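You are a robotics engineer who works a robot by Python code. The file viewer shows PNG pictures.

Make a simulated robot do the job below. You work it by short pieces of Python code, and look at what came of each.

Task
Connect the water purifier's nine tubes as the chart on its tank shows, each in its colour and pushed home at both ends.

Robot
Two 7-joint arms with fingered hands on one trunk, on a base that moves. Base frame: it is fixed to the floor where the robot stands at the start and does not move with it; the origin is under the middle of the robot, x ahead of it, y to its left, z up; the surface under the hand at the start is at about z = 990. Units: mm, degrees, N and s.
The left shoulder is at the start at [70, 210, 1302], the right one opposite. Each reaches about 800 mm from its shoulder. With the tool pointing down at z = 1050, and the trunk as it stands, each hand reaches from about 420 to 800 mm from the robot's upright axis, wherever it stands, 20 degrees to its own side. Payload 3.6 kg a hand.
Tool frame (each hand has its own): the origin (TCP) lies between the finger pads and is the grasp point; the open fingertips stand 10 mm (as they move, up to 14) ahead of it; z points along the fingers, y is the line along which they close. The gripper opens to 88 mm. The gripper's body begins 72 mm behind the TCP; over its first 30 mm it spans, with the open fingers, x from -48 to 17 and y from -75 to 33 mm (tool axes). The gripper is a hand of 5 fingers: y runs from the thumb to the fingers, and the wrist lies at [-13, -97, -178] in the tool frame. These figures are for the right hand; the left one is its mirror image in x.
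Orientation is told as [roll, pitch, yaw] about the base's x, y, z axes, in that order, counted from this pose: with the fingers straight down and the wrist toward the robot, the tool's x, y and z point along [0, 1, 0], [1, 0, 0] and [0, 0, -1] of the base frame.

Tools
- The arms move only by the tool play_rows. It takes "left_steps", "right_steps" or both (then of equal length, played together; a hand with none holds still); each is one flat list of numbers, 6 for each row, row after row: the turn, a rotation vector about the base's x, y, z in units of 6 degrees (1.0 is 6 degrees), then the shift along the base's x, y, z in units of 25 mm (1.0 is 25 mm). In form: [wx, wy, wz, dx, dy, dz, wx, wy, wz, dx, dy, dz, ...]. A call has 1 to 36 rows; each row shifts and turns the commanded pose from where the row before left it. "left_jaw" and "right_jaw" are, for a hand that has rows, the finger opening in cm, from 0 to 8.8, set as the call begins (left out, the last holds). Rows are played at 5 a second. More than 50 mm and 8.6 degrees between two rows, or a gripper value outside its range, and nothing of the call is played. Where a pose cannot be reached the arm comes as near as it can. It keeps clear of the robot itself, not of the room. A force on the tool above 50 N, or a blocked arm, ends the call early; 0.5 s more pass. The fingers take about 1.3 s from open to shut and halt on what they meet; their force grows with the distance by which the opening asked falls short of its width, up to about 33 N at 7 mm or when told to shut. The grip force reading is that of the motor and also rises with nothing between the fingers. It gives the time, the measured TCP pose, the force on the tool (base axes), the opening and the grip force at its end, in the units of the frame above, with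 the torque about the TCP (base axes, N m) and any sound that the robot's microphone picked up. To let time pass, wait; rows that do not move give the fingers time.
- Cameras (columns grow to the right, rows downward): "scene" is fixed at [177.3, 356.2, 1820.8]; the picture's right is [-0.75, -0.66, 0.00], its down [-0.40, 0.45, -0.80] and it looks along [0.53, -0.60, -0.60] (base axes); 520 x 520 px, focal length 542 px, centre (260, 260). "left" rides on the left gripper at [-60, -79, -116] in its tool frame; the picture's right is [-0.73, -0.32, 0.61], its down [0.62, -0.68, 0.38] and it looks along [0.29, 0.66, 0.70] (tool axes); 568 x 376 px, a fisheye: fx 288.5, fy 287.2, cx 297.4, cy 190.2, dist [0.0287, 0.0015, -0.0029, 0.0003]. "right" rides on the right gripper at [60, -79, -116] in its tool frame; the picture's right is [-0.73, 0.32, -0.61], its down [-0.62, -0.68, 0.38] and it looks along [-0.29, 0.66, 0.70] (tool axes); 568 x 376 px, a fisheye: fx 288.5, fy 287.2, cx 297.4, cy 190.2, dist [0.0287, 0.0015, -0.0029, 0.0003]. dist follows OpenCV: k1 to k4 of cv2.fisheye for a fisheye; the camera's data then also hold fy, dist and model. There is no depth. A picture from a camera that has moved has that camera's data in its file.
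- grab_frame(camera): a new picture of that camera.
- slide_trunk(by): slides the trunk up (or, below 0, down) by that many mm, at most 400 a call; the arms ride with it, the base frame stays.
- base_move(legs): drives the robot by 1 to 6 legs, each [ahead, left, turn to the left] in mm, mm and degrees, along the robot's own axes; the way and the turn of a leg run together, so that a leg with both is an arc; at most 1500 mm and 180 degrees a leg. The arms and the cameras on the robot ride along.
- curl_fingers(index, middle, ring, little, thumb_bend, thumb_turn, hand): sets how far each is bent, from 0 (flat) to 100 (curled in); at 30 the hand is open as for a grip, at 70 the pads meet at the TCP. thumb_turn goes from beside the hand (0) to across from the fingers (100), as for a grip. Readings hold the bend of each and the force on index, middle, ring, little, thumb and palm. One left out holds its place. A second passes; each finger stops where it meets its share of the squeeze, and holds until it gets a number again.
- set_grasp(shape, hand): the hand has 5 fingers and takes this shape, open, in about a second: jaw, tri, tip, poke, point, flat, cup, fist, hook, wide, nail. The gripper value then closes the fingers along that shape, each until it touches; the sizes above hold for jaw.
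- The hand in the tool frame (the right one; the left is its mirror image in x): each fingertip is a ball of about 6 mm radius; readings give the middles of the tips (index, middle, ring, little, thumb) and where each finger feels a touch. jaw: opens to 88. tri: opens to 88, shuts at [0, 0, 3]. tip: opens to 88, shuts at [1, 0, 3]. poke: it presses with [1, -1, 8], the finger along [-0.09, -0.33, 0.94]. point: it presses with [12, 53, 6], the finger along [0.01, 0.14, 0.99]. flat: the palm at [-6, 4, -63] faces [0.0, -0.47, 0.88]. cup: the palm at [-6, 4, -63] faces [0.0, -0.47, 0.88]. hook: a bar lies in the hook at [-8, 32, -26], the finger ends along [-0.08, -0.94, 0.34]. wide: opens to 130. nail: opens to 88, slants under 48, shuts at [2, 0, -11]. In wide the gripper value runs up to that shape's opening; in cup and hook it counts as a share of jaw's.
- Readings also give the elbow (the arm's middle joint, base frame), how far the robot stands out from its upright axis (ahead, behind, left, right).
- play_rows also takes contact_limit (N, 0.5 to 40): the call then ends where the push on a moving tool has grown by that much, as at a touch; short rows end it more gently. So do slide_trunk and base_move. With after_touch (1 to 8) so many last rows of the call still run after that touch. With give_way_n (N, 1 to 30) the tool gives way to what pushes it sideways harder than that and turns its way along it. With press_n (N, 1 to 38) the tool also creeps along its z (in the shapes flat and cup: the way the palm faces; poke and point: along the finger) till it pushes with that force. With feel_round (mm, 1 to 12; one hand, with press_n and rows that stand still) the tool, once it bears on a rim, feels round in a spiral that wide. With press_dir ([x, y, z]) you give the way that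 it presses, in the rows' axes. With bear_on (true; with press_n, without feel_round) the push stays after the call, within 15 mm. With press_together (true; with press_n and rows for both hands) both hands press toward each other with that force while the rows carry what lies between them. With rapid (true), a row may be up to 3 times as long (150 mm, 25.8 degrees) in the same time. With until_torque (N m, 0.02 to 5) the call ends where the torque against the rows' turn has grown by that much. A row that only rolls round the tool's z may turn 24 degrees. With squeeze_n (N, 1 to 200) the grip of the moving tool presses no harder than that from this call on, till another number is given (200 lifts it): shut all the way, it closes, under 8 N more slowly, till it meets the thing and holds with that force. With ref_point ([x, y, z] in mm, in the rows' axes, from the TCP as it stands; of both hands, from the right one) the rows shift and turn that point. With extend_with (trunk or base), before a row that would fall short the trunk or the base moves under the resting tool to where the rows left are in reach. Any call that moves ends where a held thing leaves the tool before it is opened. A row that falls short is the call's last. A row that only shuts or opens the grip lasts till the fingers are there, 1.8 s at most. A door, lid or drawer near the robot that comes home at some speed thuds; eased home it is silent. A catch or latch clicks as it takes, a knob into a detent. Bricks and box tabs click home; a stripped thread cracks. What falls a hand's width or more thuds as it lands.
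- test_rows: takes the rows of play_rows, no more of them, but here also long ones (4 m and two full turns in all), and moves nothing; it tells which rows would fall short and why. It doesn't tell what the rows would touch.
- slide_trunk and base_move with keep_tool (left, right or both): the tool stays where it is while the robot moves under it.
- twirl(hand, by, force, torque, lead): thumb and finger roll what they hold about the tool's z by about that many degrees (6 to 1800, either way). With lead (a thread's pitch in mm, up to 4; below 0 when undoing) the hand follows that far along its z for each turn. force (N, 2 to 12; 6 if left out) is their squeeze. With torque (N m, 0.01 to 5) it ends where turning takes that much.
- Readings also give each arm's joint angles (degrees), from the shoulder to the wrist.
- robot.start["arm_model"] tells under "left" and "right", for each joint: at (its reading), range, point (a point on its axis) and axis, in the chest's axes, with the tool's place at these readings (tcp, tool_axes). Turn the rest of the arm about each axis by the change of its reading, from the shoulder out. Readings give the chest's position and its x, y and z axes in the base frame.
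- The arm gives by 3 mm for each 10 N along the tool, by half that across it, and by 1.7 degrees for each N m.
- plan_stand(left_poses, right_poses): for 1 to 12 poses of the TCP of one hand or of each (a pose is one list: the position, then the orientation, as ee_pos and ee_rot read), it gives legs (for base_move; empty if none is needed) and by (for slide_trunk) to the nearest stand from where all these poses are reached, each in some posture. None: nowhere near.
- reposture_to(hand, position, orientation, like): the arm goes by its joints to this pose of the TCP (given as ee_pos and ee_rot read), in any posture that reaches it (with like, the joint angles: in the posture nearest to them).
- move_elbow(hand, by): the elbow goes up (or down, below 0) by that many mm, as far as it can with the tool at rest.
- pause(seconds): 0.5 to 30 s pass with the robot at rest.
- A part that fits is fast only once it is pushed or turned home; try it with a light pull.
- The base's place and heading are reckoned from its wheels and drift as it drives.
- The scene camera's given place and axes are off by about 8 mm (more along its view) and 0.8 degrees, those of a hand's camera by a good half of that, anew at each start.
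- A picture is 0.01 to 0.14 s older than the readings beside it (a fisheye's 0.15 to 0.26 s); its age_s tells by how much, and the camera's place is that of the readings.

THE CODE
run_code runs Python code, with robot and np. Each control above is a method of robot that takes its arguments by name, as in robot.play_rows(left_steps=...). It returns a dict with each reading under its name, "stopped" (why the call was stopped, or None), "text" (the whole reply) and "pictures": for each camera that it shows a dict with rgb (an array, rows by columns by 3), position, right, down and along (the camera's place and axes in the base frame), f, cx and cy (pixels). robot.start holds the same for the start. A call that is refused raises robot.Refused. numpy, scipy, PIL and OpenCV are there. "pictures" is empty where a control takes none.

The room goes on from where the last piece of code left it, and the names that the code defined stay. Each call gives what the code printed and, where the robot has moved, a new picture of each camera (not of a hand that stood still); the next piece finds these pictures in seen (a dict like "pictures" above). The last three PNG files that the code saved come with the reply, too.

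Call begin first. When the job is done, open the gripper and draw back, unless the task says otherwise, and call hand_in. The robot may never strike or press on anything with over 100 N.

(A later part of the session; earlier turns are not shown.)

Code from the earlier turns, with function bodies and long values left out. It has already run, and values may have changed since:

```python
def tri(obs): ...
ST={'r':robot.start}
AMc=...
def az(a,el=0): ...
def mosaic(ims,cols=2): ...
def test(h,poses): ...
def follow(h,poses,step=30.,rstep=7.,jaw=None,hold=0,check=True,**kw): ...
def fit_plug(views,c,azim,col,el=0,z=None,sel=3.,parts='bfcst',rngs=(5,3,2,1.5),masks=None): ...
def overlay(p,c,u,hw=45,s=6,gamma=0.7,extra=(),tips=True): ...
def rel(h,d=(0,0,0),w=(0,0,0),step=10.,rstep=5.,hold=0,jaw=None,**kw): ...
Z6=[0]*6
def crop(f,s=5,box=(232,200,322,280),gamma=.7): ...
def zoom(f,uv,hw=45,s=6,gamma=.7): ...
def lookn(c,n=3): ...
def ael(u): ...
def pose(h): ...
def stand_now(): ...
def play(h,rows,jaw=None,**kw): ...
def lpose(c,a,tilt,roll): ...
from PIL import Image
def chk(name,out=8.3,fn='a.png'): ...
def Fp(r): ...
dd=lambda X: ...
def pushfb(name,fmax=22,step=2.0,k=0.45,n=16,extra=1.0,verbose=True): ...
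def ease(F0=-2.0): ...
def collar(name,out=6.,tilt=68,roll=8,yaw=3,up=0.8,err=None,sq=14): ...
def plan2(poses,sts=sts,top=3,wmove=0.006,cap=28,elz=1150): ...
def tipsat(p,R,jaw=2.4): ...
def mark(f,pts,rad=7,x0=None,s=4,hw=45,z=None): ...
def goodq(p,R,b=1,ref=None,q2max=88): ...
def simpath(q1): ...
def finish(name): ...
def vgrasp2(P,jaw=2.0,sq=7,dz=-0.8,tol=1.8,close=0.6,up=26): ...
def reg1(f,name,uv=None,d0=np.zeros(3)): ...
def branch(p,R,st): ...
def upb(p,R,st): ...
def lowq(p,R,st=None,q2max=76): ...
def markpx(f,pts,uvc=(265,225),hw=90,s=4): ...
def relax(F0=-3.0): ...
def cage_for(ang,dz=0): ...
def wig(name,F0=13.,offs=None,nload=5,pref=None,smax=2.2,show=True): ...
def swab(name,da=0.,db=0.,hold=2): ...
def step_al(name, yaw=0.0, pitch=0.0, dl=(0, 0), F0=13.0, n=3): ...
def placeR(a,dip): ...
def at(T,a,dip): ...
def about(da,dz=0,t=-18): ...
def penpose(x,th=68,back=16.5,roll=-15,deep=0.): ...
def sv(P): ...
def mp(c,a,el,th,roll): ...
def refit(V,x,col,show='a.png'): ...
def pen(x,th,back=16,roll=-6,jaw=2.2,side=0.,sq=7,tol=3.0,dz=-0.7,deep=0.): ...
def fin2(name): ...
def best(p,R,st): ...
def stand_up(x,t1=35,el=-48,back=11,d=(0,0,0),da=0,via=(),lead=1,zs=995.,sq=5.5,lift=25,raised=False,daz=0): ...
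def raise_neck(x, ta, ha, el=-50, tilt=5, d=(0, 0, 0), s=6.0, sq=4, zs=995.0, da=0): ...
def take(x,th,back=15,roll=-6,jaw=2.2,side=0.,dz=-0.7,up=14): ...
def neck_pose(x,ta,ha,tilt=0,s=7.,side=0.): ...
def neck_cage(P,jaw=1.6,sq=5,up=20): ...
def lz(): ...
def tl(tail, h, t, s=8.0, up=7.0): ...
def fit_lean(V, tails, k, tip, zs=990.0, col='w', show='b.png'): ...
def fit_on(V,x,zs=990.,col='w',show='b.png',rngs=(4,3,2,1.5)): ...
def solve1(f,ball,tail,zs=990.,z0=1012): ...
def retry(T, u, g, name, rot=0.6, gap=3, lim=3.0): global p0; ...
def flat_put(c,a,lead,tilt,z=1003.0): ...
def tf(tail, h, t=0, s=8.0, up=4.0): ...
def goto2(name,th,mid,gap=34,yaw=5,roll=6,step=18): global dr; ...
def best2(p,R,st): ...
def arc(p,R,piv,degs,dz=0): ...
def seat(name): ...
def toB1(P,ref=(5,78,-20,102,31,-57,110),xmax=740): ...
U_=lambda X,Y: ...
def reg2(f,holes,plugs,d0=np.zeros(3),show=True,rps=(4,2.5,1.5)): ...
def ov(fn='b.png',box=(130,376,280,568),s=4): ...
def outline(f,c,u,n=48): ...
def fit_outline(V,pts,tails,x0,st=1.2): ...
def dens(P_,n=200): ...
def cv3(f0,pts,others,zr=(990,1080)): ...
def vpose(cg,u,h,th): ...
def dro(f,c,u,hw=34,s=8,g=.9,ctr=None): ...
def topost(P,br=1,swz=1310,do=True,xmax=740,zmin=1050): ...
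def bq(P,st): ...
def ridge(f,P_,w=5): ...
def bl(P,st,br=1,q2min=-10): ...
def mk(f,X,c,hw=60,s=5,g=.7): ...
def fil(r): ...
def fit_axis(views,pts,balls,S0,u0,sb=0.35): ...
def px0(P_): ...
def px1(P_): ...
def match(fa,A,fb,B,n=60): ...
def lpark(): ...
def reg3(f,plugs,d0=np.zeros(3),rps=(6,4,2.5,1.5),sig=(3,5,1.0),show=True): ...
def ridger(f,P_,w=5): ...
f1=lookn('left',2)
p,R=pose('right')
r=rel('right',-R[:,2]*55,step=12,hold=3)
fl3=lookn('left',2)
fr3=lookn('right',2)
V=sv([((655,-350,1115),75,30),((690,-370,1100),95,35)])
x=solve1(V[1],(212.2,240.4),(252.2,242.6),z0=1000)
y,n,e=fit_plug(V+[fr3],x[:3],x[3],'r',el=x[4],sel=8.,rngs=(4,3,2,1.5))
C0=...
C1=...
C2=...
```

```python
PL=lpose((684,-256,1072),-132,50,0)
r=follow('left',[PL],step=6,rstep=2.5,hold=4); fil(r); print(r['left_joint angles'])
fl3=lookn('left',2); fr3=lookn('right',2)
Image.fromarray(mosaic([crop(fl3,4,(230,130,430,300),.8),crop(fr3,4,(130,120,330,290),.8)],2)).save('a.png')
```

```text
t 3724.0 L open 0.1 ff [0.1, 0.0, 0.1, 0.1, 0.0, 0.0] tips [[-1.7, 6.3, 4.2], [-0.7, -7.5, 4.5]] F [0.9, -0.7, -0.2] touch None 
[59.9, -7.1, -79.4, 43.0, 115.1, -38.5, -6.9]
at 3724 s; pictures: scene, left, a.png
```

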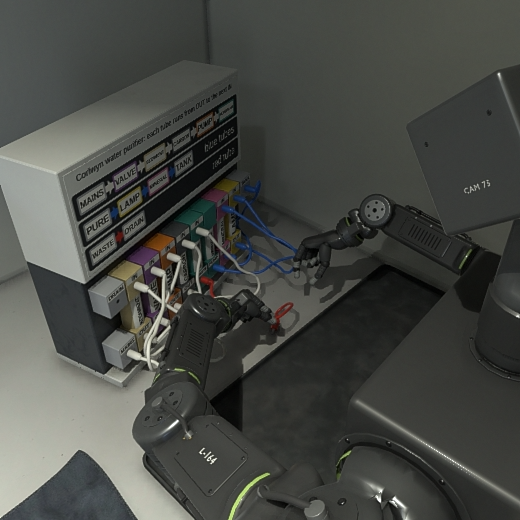

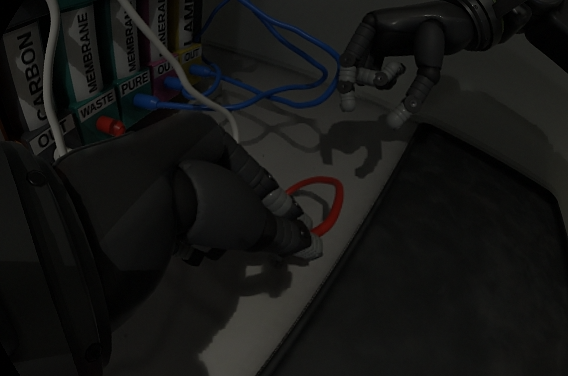

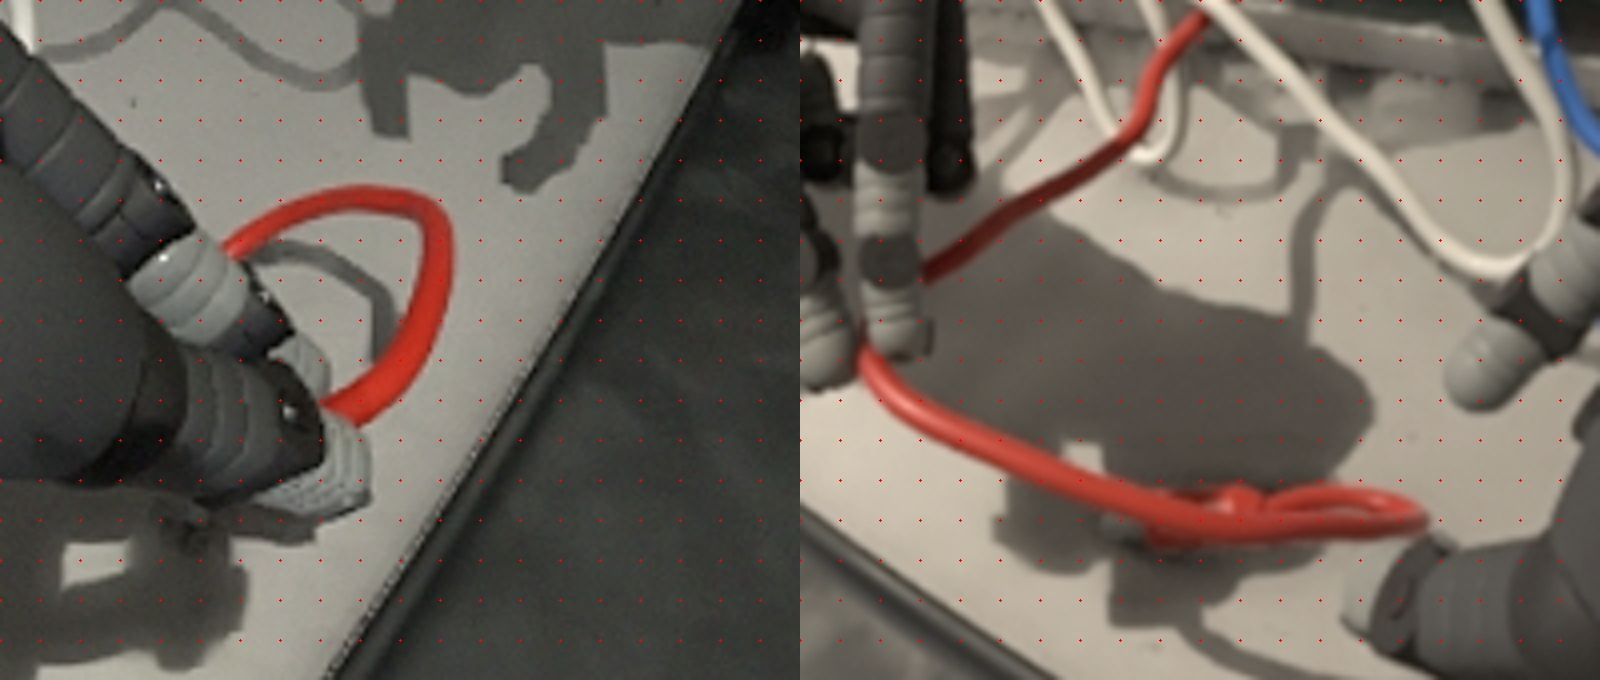

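```python
import types
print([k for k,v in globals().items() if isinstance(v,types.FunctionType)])
V=sv([((640,-350,1110),60,30),((720,-380,1095),110,35)])
Image.fromarray(mosaic([crop(f,4,(130,140,330,310),.8) for f in V],2)).save('a.png')
print(ST['r']['right_joint angles'],ST['r']['right_elbow'])
```

```text
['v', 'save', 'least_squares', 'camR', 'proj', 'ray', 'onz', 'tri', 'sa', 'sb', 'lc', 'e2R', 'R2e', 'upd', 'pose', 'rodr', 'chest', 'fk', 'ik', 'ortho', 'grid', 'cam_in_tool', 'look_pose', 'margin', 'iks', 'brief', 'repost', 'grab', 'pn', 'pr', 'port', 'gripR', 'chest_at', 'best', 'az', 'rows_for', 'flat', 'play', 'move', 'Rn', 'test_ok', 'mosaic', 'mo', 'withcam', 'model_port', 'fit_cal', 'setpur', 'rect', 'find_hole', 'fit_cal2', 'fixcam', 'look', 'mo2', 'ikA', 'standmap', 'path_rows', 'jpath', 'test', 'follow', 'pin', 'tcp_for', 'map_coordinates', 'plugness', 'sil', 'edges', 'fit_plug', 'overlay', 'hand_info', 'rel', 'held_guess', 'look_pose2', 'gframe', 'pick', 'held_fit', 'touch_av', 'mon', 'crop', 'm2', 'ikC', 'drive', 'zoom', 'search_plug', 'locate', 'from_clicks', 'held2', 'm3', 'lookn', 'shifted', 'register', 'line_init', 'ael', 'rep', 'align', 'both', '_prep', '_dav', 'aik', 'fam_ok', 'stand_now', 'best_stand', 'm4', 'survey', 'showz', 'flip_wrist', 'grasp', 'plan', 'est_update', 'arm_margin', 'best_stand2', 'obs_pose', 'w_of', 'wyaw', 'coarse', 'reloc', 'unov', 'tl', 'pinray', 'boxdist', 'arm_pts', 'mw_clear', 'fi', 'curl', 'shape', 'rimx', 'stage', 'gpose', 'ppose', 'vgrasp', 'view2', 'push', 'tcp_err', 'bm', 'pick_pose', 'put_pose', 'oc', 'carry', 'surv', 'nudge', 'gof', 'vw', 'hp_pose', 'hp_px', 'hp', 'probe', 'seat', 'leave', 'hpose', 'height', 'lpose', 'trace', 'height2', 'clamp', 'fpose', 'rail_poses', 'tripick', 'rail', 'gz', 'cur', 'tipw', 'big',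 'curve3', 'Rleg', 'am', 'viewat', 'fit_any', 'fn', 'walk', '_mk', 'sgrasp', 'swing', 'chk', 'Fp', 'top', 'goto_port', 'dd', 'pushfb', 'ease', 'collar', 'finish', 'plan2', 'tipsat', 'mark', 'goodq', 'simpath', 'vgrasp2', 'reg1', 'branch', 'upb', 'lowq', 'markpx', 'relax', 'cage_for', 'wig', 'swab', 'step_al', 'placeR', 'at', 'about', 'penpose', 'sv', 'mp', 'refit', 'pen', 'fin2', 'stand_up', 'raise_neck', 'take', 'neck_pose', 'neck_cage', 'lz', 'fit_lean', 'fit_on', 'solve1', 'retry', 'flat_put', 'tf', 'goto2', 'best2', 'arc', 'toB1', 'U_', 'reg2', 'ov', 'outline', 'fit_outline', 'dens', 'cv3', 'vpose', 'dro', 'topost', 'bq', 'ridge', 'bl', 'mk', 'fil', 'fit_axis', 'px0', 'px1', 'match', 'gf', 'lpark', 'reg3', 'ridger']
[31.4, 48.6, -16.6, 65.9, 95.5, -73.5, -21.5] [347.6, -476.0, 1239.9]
at 3729 s; pictures: scene, right, a.png
```

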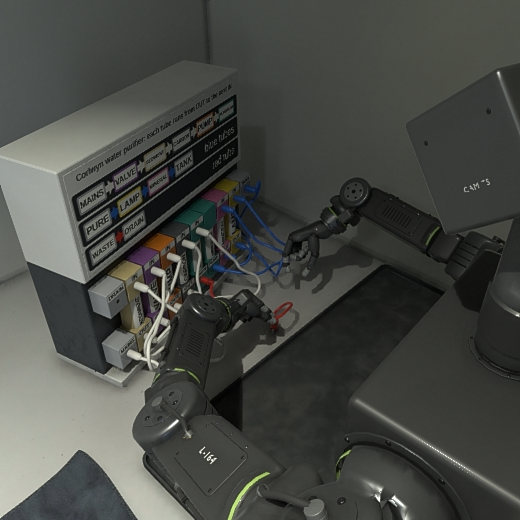

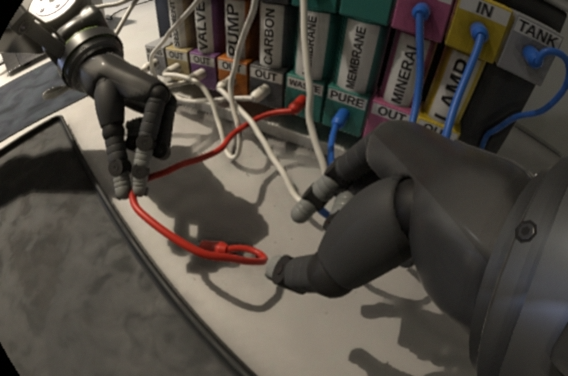

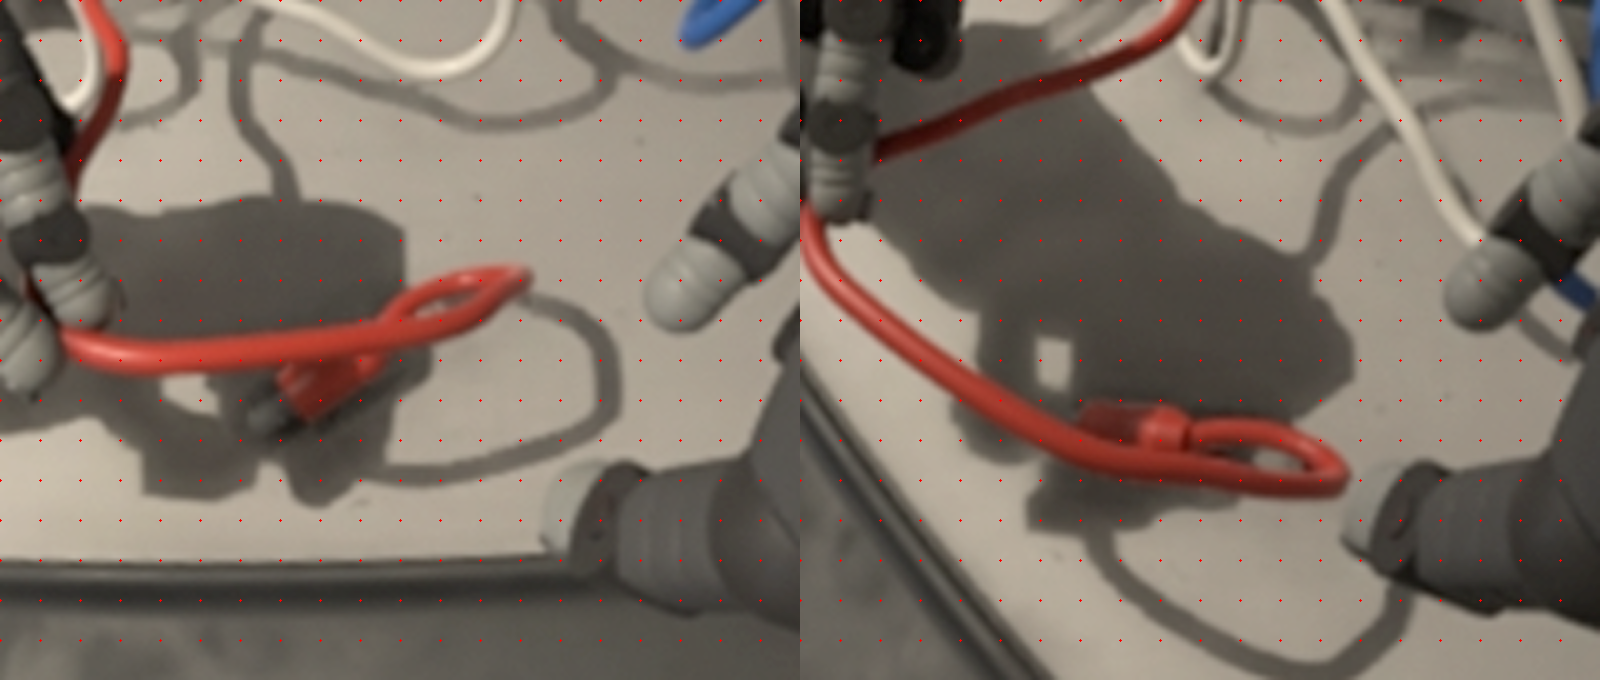

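```python
print(AMc['left']['rg'].tolist())
for P in [lpose((690,-250,1105),-132,58,0),lpose((690,-240,1105),-132,62,0),lpose((690,-230,1105),-125,65,0)]:
    print(test('left',[P]),bl(P,stand_now()))
PL=lpose((690,-246,1105),-132,58,0)
r=follow('left',[PL],step=6,rstep=2.5,hold=6); fil(r); print(r['left_joint angles'])
fl3=lookn('left',2); fr3=lookn('right',2)
Image.fromarray(mosaic([crop(fl3,4,(230,130,430,300),.8),crop(fr3,4,(100,120,300,290),.8)],2)).save('a.png')
```

```text
[[-66.0, 170.0], [-23.0, 147.0], [-147.0, 147.0], [2.0, 144.0], [-164.0, 164.0], [-81.0, 81.0], [-172.0, 172.0]]
True (15, [65, -8, -87, 37, 140, -41, -16])
True (16, [64, -7, -86, 36, 144, -44, -19])
True (24, [60, 1, -83, 50, 138, -33, -11])
t 3731.1 L open 0.1 ff [0.1, 0.0, 0.1, 0.0, 0.0, 0.0] tips [[-1.7, 6.3, 4.2], [-0.7, -7.5, 4.5]] F [0.8, 0.7, -0.1] touch None 
[61.7, -4.6, -79.3, 43.6, 126.5, -41.8, -10.1]
at 3731 s; pictures: scene, left, a.png
```

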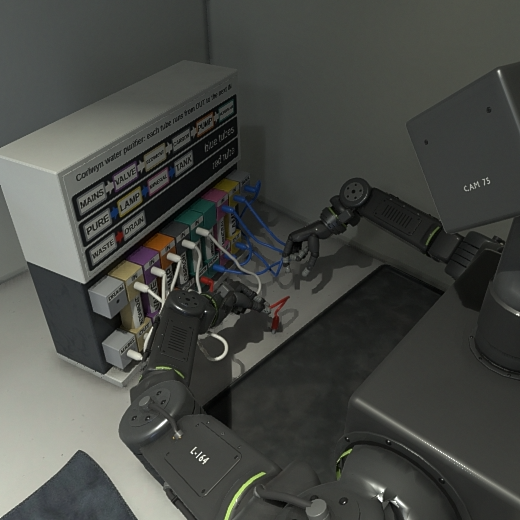

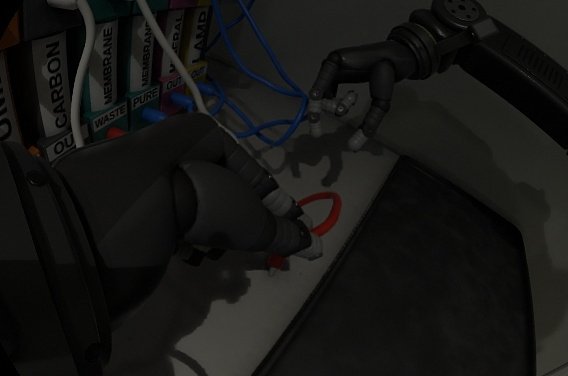

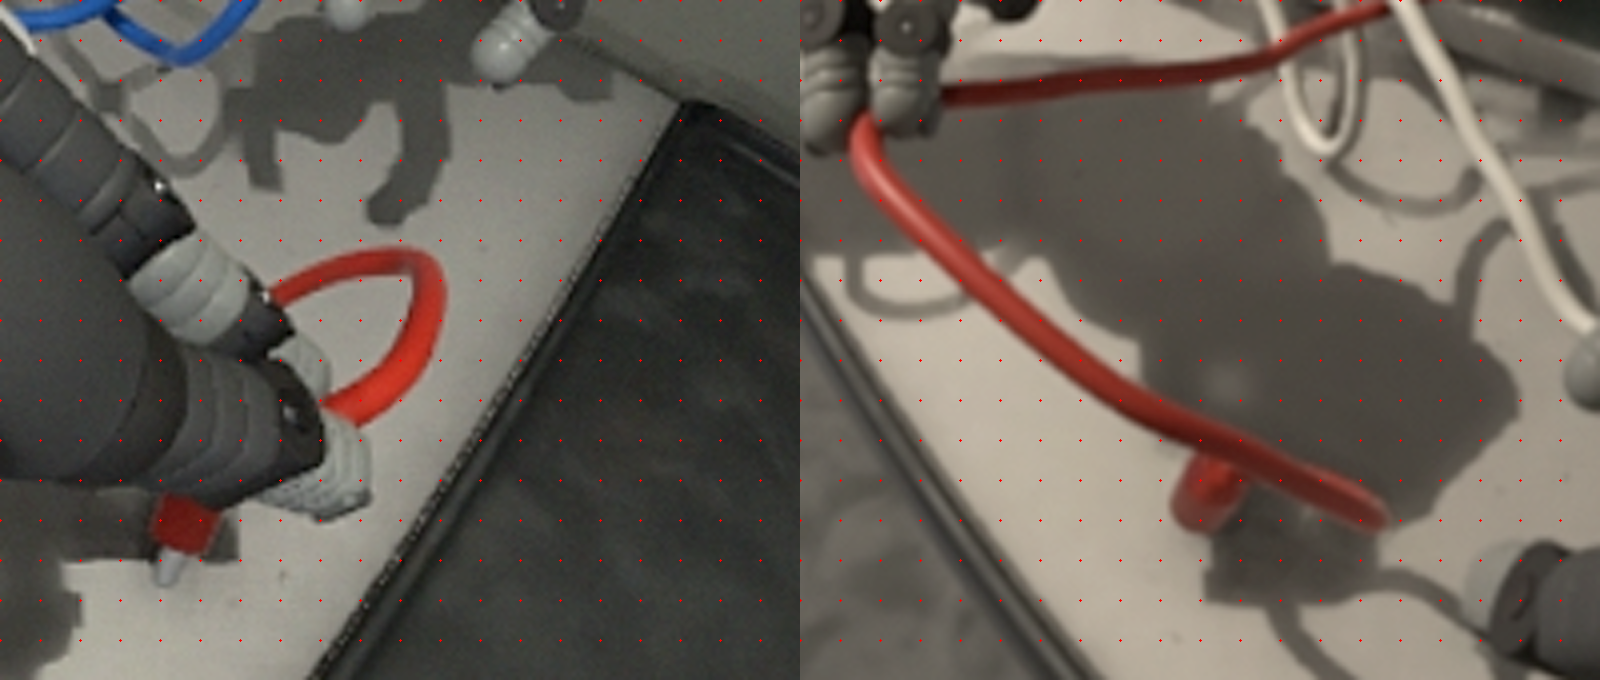

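```python
V=[fr3]+sv([((650,-385,1085),75,45),((610,-335,1075),45,45)])
sc=robot.grab_frame(camera='scene')['pictures']['scene']
Image.fromarray(mosaic([crop(f,4,(130,130,330,300),.8) for f in V[1:]],2)).save('a.png')
Image.fromarray(crop(sc,10,(240,275,320,345),.8)).save('b.png')
print(ST['r']['right_joint angles'],ST['r']['right_elbow'])
```

```text
[-26.5, 28.2, 13.7, 128.6, 21.0, -48.6, 71.8] [124.5, -391.6, 1150.8]
at 3735 s; pictures: scene, right, a.png, b.png
```

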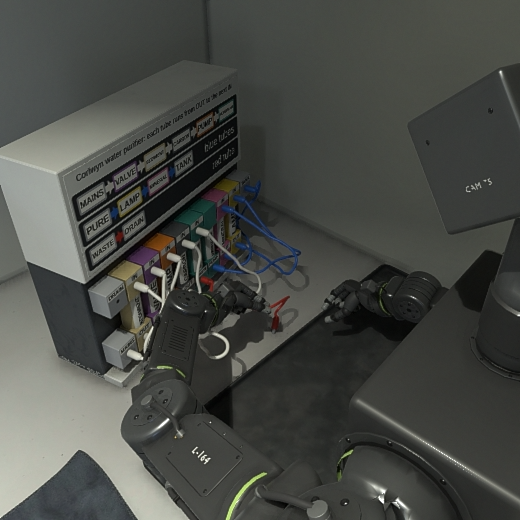

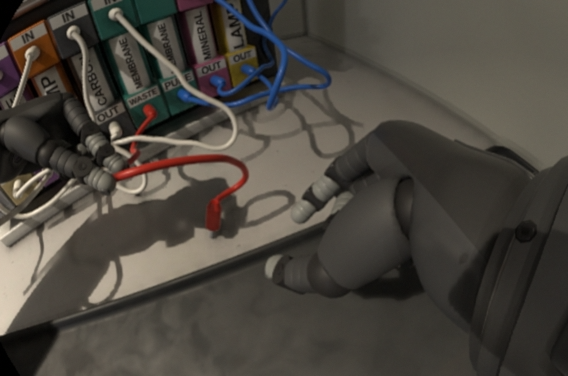

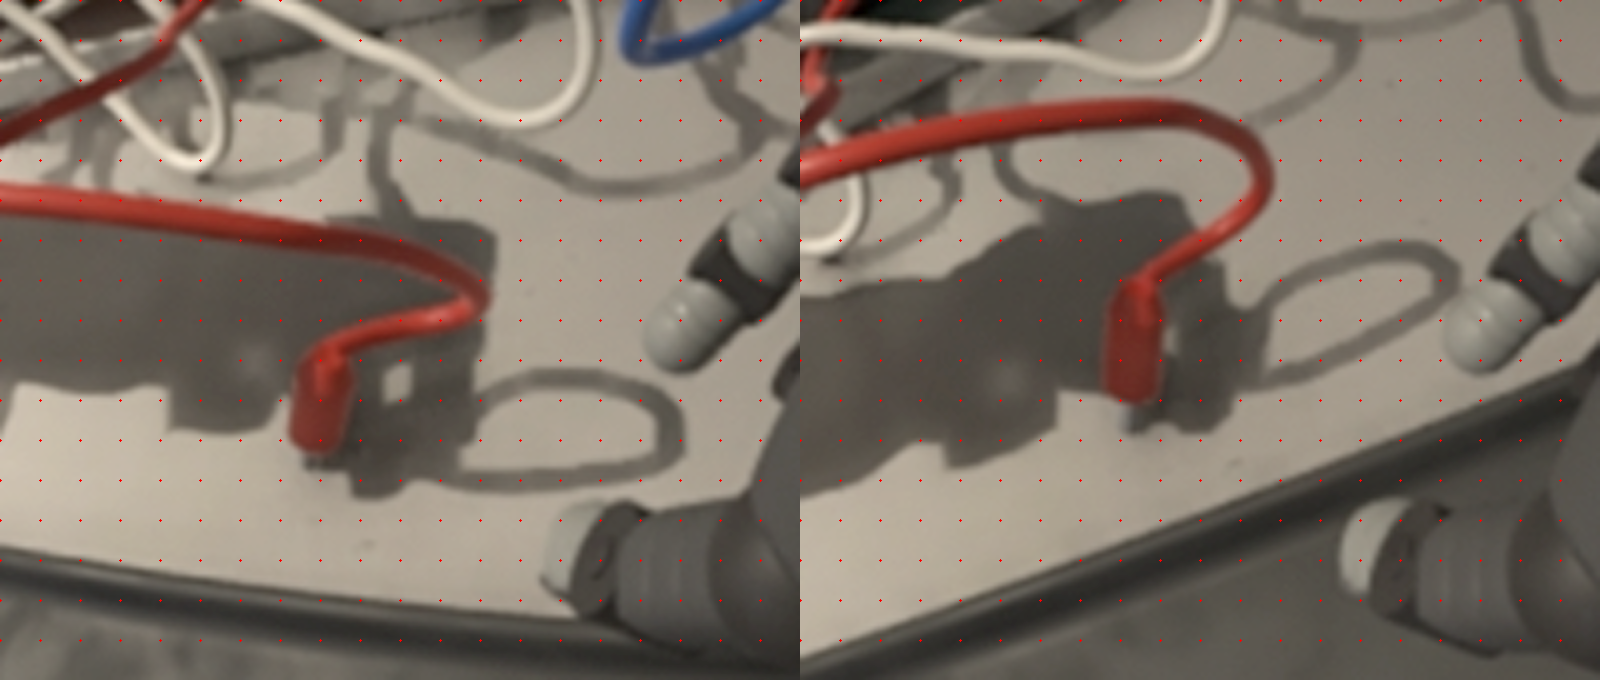

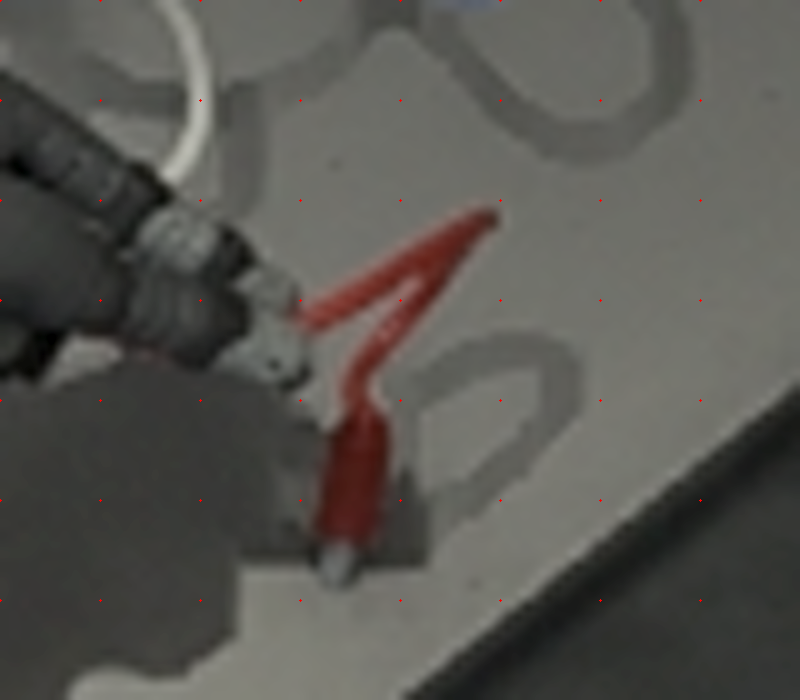

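```python
o=np.array([130,130])-.4
b1=np.array([313,462])/4+o; b2=np.array([330,422])/4+o; bl_=np.array([168,572])/4+[230,130]-.4
t1=np.array([327,352])/4+o; t2=np.array([342,280])/4+o
S,e=tri([(V[1],b1),(V[2],b2),(fl3,bl_)]); print(S,e)
T,e=tri([(V[1],t1),(V[2],t2)]); print(T,e,np.linalg.norm(S-T),ael((S-T)/np.linalg.norm(S-T)))
u=(S-T)/np.linalg.norm(S-T)
y,n,e=fit_plug(V[1:],S-10.1*u,ael(u)[0],'r',el=ael(u)[1],sel=15.,parts='bf',rngs=(3,2,1.5)); print(y.round(1),n,e)
Image.fromarray(mosaic([dro(f,y[:3],az(y[3],y[4]),hw=30,s=8) for f in V+[fl3]],2)).save('a.png')
C1=ridger(V[1],np.array([(335,345),(380,328),(440,318),(475,303),(460,280),(400,250),(330,235),(200,218),(100,206),(10,197)],float)/4+o,w=3)
C2=ridger(V[2],np.array([(350,272),(390,248),(435,220),(460,185),(452,150),(410,120),(360,110),(250,118),(130,140),(10,172)],float)/4+o,w=3)
X=cv3(V[2],C2[::2],[(V[1],C1)],zr=(1000,1120))
```

```text
[ 705.01 -289.03  992.9 ] [array([-0.4, -0.6]), array([0.7, 0.3]), array([-0.1,  0.1])]
[ 708.81 -304.49 1029.96] [array([-0.1, -0.4]), array([0.3, 0.3])] 40.334397238883405 (np.float64(103.81223634608428), np.float64(-66.75584209780541))
[ 708.4 -292.2 1000.8  112.7  -65.2] [26, 26] 0.1971487343728844
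[ 739.  -306.8 1003.8] 0.0
[ 732.8 -314.5 1012. ] 0.1
[ 733.5 -322.4 1013. ] 0.2
[ 721.9 -328.8 1025.2] 1.2
[ 716.3 -334.4 1034.5] 0.0
[ 716.  -336.7 1042.8] 0.1
[ 710.7 -333.5 1055. ] 0.3
[ 704.6 -328.3 1066. ] 0.2
[ 697.9 -322.5 1075.5] 0.1
[ 692.7 -316.7 1082.5] 0.1
[ 690.4 -311.1 1086.2] 0.2
[ 688.6 -305.6 1089.5] 0.2
[ 687.2 -300.3 1092.2] 0.1
[ 685.6 -295.1 1094.8] 0.2
[ 684.6 -289.9 1096.8] 0.2
[ 683.5 -284.9 1098.8] 0.2
[ 683.3 -279.7 1100. ] 0.1
[ 683.1 -274.4 1101. ] 0.2
[ 688.9 -267.8 1098.2] 2.8
[ 696.3 -260.3 1094.5] 5.7
at 3735 s; pictures: a.png
```

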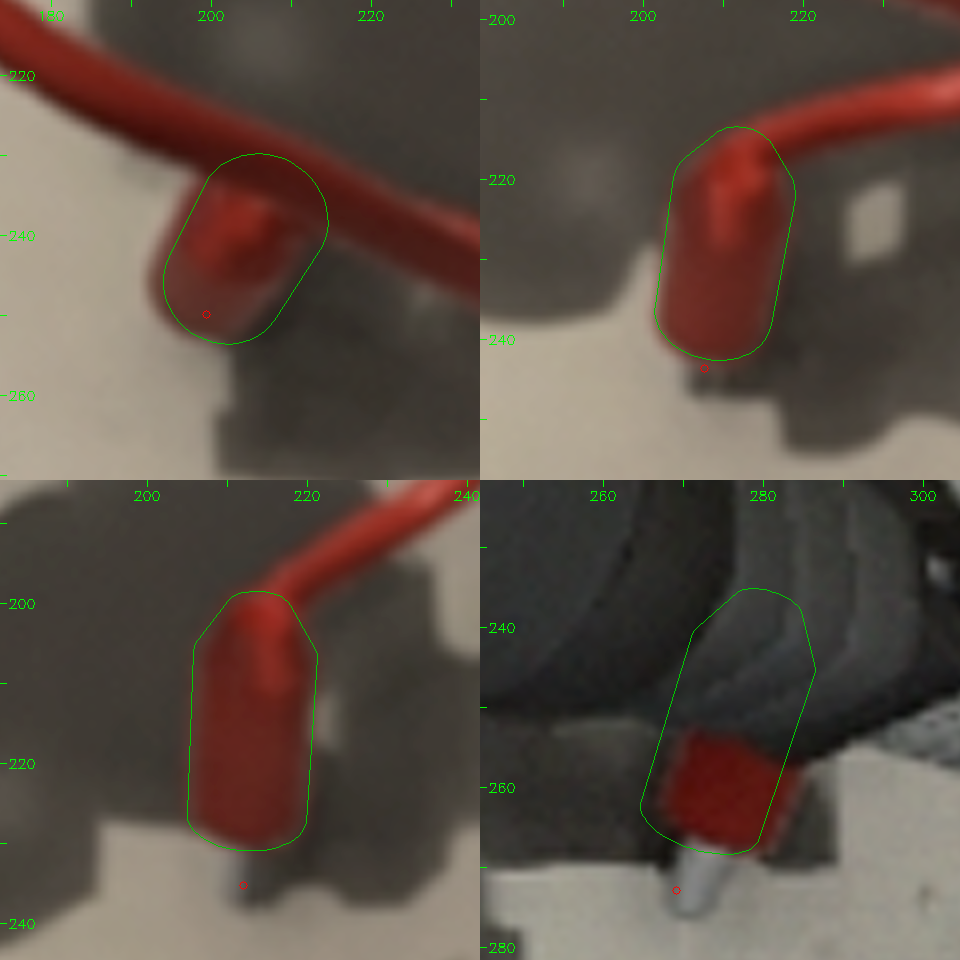

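```python
CAP=[((5,17,3),(5,23,-15),6.5),((5,23,-15),(6,28,-38),7),((6,28,-38),(6,22,-72),8),
     ((-8,17,3),(-8,23,-15),6.5),((-8,23,-15),(-8,28,-38),7),((-8,28,-38),(-8,22,-72),8),
     ((-21,-4,-53),(-22,10,-38),6.5),((-22,10,-38),(-22,30,-45),7),((-22,30,-45),(-22,22,-72),8),
     ((-31,-5,-58),(-34,6,-46),6),((-34,6,-46),(-36,22,-50),6.5),((-36,22,-50),(-37,18,-72),7.5),
     ((0,-17,3),(0,-24,-18),7),((0,-24,-18),(0,-38,-50),9),((0,-38,-50),(-3,-40,-85),14),
     ((0,10,-78),(0,-50,-100),15),((-15,10,-78),(-15,-50,-100),15),((-33,10,-78),(-30,-50,-100),15)]
def hclear(P,X):
    p,R=P; Y=(np.array(X)-p)@R; out=[]
    for a,b,r_ in CAP:
        a=np.array(a,float); b=np.array(b,float); t=np.clip((Y-a)@(b-a)/((b-a)@(b-a)),0,1); out.append(np.linalg.norm(Y-a-t[:,None]*(b-a),axis=1)-r_-2.8)
    out=np.array(out); i,j=np.unravel_index(out.argmin(),out.shape); return round(out.min(),1),int(i),Y[j].round().astype(int).tolist()
u=az(108,-66); S=np.array([705.5,-289,992.9]); cg=S-25.1*u
HK=dens(np.array([S-40*u,(712,-316,1031),(715,-328,1035),(716,-336,1043),(711,-333.5,1055),(704.6,-328.3,1066),(698,-322.5,1075.5),(690.4,-311,1086),(685.6,-295,1095),(683.3,-279.7,1100),(684,-262,1104),(690,-246,1105)],float),80)
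for th in (45,50,57):
  for h in (-30,-15,0,15,30,45,60):
    P=vpose(cg,u,h,th); print(th,h,hclear(P,HK),'z',P[1][:,2].round(2),'wrist',(P[0]+P[1]@[-13,-97,-178]).round(),'cam',(P[0]+P[1]@[60,-79,-116]).round(),bq(P,stand_now()))
```

```text
Traceback (most recent call last):
  File "code768", line 16, in <module>
    P=vpose(cg,u,h,th); print(th,h,hclear(P,HK),'z',P[1][:,2].round(2),'wrist',(P[0]+P[1]@[-13,-97,-178]).round(),'cam',(P[0]+P[1]@[60,-79,-116]).round(),bq(P,stand_now()))
                                   ~~~~~~^^^^^^
  File "code768", line 8, in hclear
    p,R=P; Y=(np.array(X)-p)@R; out=[]
              ~~~~~~~~~~~^~
ValueError: operands could not be broadcast together with shapes (80,2) (3,)
at 3735 s; pictures: none, as the robot has not moved
```

```python
def dens3(X,n=80):
    X=np.array(X,float); s=np.r_[0,np.cumsum(np.linalg.norm(np.diff(X,axis=0),axis=1))]; t=np.linspace(0,s[-1],n); return np.array([np.interp(t,s,X[:,k]) for k in range(3)]).T
HK=dens3(np.array([S-40*u,(712,-316,1031),(715,-328,1035),(716,-336,1043),(711,-333.5,1055),(704.6,-328.3,1066),(698,-322.5,1075.5),(690.4,-311,1086),(685.6,-295,1095),(683.3,-279.7,1100),(684,-262,1104),(690,-246,1105)],float),80)
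for th in (45,57):
  for h in (-30,-15,0,15,30,45,60):
    P=vpose(cg,u,h,th); print(th,h,hclear(P,HK),'z',P[1][:,2].round(2),'wrist',(P[0]+P[1]@[-13,-97,-178]).round(),'cam',(P[0]+P[1]@[60,-79,-116]).round(),bq(P,stand_now()))
```

```text
45 -30 (np.float64(-5.6), 7, [-23, 17, -36]) z [-0.67  0.61 -0.42] wrist [ 877. -331. 1129.] cam [ 862. -312. 1035.] (-50, [62, 12, -38, 11, 36, -131, 88])
45 -15 (np.float64(-0.8), 7, [-25, 21, -33]) z [-0.75  0.45 -0.48] wrist [ 869. -296. 1145.] cam [ 858. -277. 1050.] (-50, [64, 10, -55, 11, 44, -124, 77])
45 0 (np.float64(1.5), 4, [-18, 18, -19]) z [-0.79  0.27 -0.55] wrist [ 849. -262. 1162.] cam [ 843. -242. 1067.] (-50, [65, 7, -58, 11, 37, -115, 66])
45 15 (np.float64(4.0), 3, [-18, 14, -13]) z [-0.77  0.09 -0.63] wrist [ 819. -235. 1178.] cam [ 818. -212. 1083.] (-50, [66, 5, -59, 11, 32, -105, 57])
45 30 (np.float64(5.7), 3, [-18, 10, -9]) z [-0.7  -0.08 -0.71] wrist [ 781. -217. 1191.] cam [ 784. -191. 1097.] (-2, [83, 13, -137, 43, 102, -83, 67])
45 45 (np.float64(7.4), 3, [-18, 7, -7]) z [-0.58 -0.22 -0.79] wrist [ 739. -210. 1199.] cam [ 746. -179. 1107.] (7, [91, 19, -140, 65, 91, -70, 73])
45 60 (np.float64(5.3), 15, [1, -63, -81]) z [-0.43 -0.31 -0.85] wrist [ 699. -214. 1203.] cam [ 706. -178. 1113.] (13, [91, 29, -132, 79, 70, -68, 75])
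57 -30 (np.float64(-8.1), 7, [-22, 16, -42]) z [-0.55  0.58 -0.6 ] wrist [ 855. -325. 1158.] cam [ 856. -317. 1061.] (-50, [64, 12, -40, 11, 37, -123, 95])
57 -15 (np.float64(-7.5), 7, [-22, 18, -39]) z [-0.62  0.46 -0.64] wrist [ 842. -296. 1172.] cam [ 851. -284. 1076.] (-50, [66, 11, -57, 11, 47, -115, 84])
57 0 (np.float64(-3.1), 7, [-25, 20, -35]) z [-0.64  0.32 -0.69] wrist [ 821. -271. 1186.] cam [ 835. -252. 1092.] (-50, [66, 8, -59, 11, 42, -107, 73])
57 15 (np.float64(0.9), 4, [-17, 18, -20]) z [-0.63  0.18 -0.75] wrist [ 791. -252. 1198.] cam [ 810. -225. 1107.] (-2, [83, 14, -142, 37, 116, -83, 76])
57 30 (np.float64(3.1), 10, [-40, 5, -35]) z [-0.58  0.05 -0.82] wrist [ 757. -241. 1207.] cam [ 778. -206. 1119.] (9, [90, 21, -138, 59, 101, -72, 80])
57 45 (np.float64(4.7), 10, [-41, 2, -35]) z [-0.48 -0.05 -0.87] wrist [ 721. -240. 1213.] cam [ 741. -197. 1128.] (13, [90, 30, -129, 74, 81, -68, 80])
57 60 (np.float64(1.6), 14, [-9, -56, -69]) z [-0.37 -0.13 -0.92] wrist [ 686. -248. 1214.] cam [ 704. -197. 1133.] (19, [89, 37, -126, 84, 66, -62, 78])
at 3735 s; pictures: none, as the robot has not moved
```

```python
c=np.array([690,-246,1105.])
for t_,ro in [(58,0),(45,20),(35,40),(25,55),(15,70),(35,70),(50,70)]:
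    P=lpose(c,-132,t_,ro); print(t_,ro,test('left',[P]),bl(P,stand_now(),q2min=-20),'wrist',(P[0]+P[1]@[13,-97,-178]).round(),'cam',(P[0]+P[1]@[-60,-79,-116]).round())
```

```text
58 0 True (16, [65, -7, -87, 38, 139, -41, -16]) wrist [ 725.  -62. 1190.] cam [ 678. -142. 1219.]
45 20 True (25, [62, 2, -87, 59, 134, -20, -30]) wrist [ 684.  -56. 1183.] cam [ 631. -136. 1197.]
35 40 True (28, [59, 5, -93, 67, -136, -10, -135]) wrist [ 644.  -51. 1151.] cam [ 595. -135. 1155.]
25 55 True (21, [29, -2, -52, 68, 133, -14, -97]) wrist [ 611.  -56. 1116.] cam [ 573. -146. 1117.]
TEST: left hand would fall short: row 9 (row 9: the arm would meet the robot's body; short by 0.0 mm and 8.0 degrees; another posture of the arm reaches the last pose; with extend_with the robot looks for a place from which the rows are in reach)
15 70 False (11, [19, -12, -38, 62, 150, -28, -141]) wrist [ 585.  -72. 1072.] cam [ 561. -166. 1075.]
35 70 True (19, [50, -4, -92, 43, -141, -50, -149]) wrist [ 644.  -50. 1062.] cam [ 591. -131. 1076.]
TEST: left hand would fall short: row 9 (row 9: the arm is stretched; short by 0.0 mm and 7.0 degrees; the last pose is in reach with the trunk moved by -150.0 mm; with extend_with the robot looks for a place from which the rows are in reach)
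50 70 False (-50, [57, -21, -158, 11, -86, -78, -126]) wrist [ 689.  -48. 1050.] cam [ 620. -112. 1073.]
at 3735 s; pictures: scene
```

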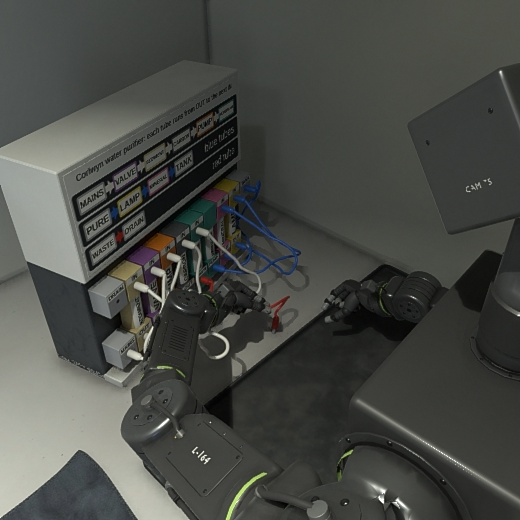

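```python
F_=[]
for t_,ro in [(52,20),(45,40)]:
    r=follow('left',[lpose(c,-132,t_,ro)],step=6,rstep=3,hold=4); fil(r); F_.append(lookn('right',2))
print(r['left_joint angles'],r['left_elbow'])
fl3=lookn('left',2)
Image.fromarray(mosaic([crop(f,4,(90,110,290,280),.8) for f in F_],2)).save('a.png')
Image.fromarray(fl3['rgb']).resize((1136,752),Image.LANCZOS).save('b.png')
```

```text
t 3737.2 L open 0.1 ff [0.2, 0.0, 0.0, 0.1, 0.1, 0.0] tips [[-1.7, 6.3, 4.2], [-0.7, -7.5, 4.5]] F [0.1, -0.2, -0.1] touch None 
t 3739.7 L open 0.1 ff [0.0, 0.1, 0.0, 0.1, 0.1, 0.0] tips [[-1.7, 6.3, 4.2], [-0.7, -7.5, 4.5]] F [0.6, 0.4, 0.0] touch None 
[41.1, -1.0, -57.4, 58.7, 126.3, -29.7, -62.0] [449.2, 139.8, 1181.4]
at 3740 s; pictures: scene, left, a.png, b.png
```

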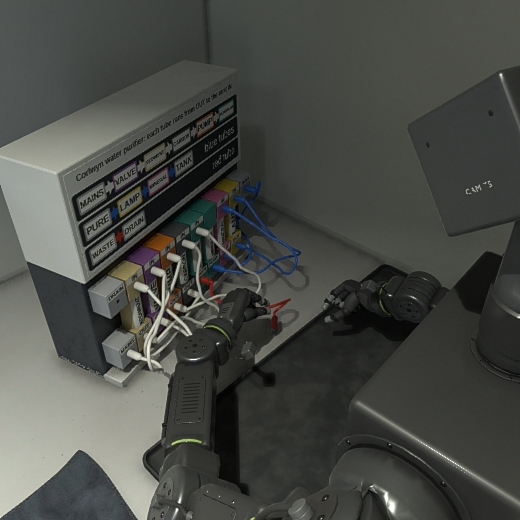

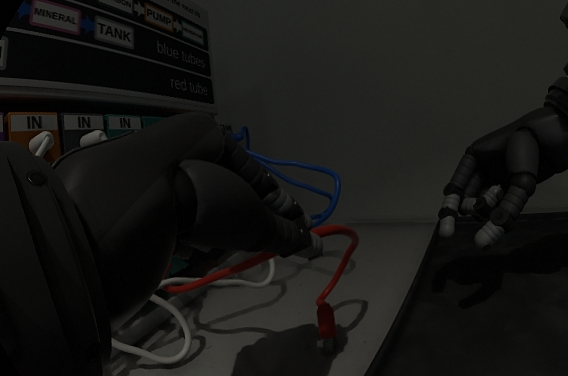

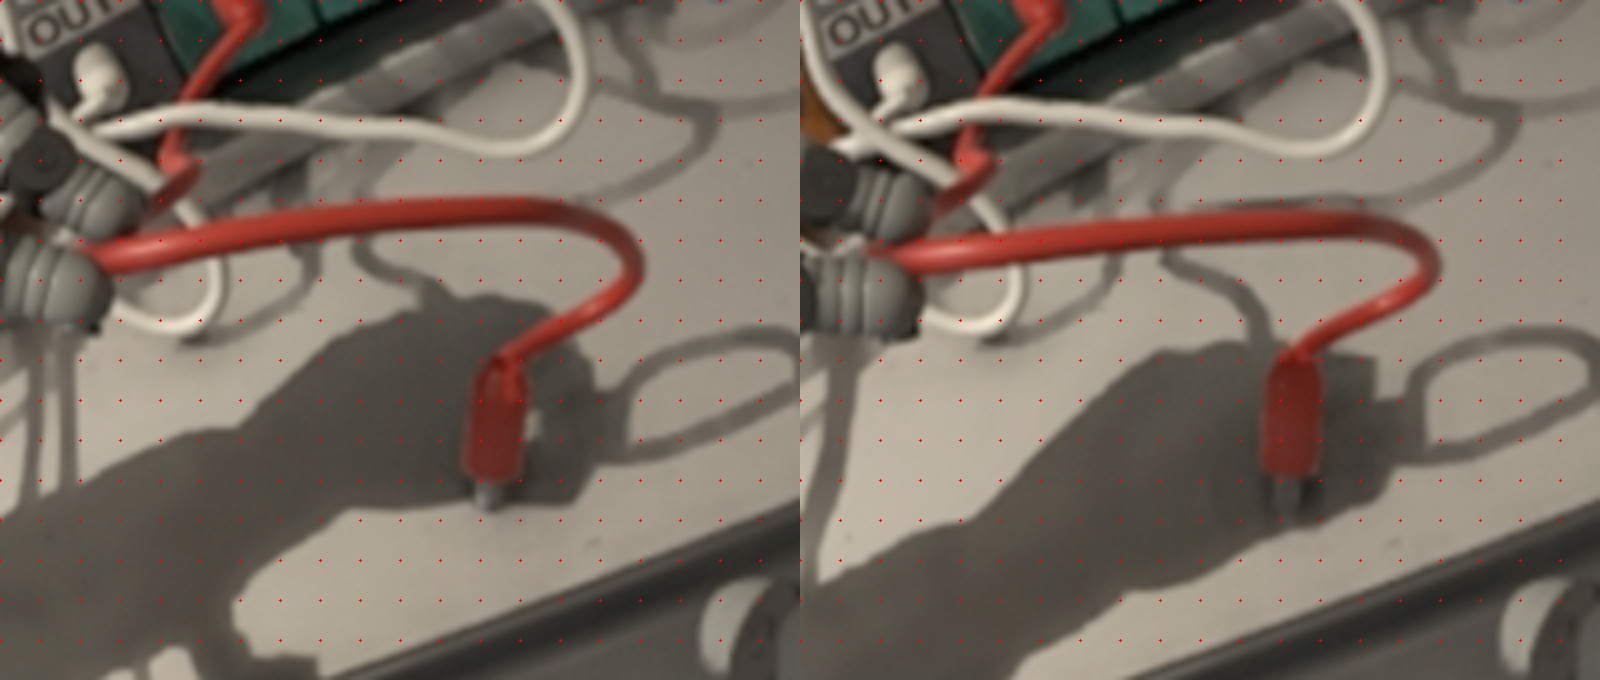

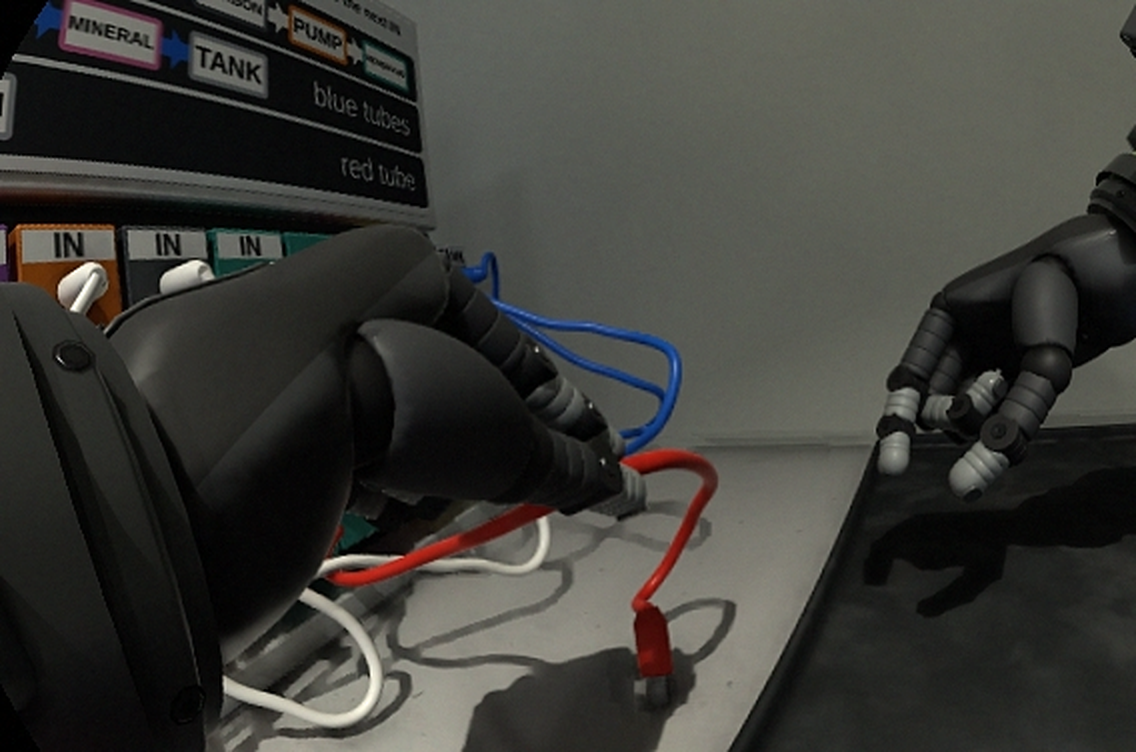

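```python
f2=F_[1]
Image.fromarray(mosaic([zoom(fl3,(330,320),45,8,.8),zoom(f2,(215,210),45,8,.8)],2)).save('a.png')
o=np.array([90,110])-.4
S,e=tri([(f2,np.array([488,500])/4+o),(fl3,(329,348.5))]); print(S,e)
T,e=tri([(f2,np.array([497,358])/4+o),(fl3,(322.5,302))]); print(T,e,np.linalg.norm(S-T),ael((S-T)/np.linalg.norm(S-T)))
C1=ridger(fl3,np.array([(643,597),(662,570),(690,525),(708,492),(708,470),(690,458),(660,458),(630,464)],float)/2-.25,w=3)
C2=ridger(f2,np.array([(505,345),(560,318),(605,298),(630,270),(615,240),(560,224),(450,226),(300,240),(110,257)],float)/4+o,w=3)
X=cv3(f2,C2[::2],[(fl3,C1)],zr=(1000,1120))
```

```text
[ 706.67 -288.17  992.06] [array([0.1, 0.6]), array([-0.5, -0.6])]
[ 715.17 -303.53 1026.26] [array([-0.1, -0.3]), array([0.2, 0.2])] 38.451570011052844 (np.float64(118.94819620669287), np.float64(-62.83019788047984))
[ 716.9 -306.3 1026.8] 2.3
[ 721.4 -314.3 1025. ] 0.0
[ 722.  -322.4 1025. ] 0.0
[ 722.2 -330.4 1025.5] 0.1
[ 717.7 -336.6 1033. ] 0.1
[ 706.8 -335.2 1050.2] 0.1
[ 697.3 -328.7 1063.8] 0.1
[ 690.9 -322.2 1073.2] 0.1
[ 688.3 -316.  1078.2] 0.2
[ 686.  -310.  1082.5] 0.3
[ 684.6 -304.3 1086. ] 0.3
[ 683.4 -298.6 1089. ] 0.3
[ 682.4 -293.1 1091.8] 0.2
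[ 681.6 -287.6 1094.2] 0.2
[ 681.2 -282.2 1096.5] 0.3
[ 681.4 -276.8 1098.2] 0.3
[ 681.6 -271.3 1100. ] 0.2
[ 682.5 -265.6 1101.2] 0.3
[ 684.  -259.7 1102.2] 0.1
[ 685.4 -253.8 1103.5] 0.2
at 3740 s; pictures: a.png
```

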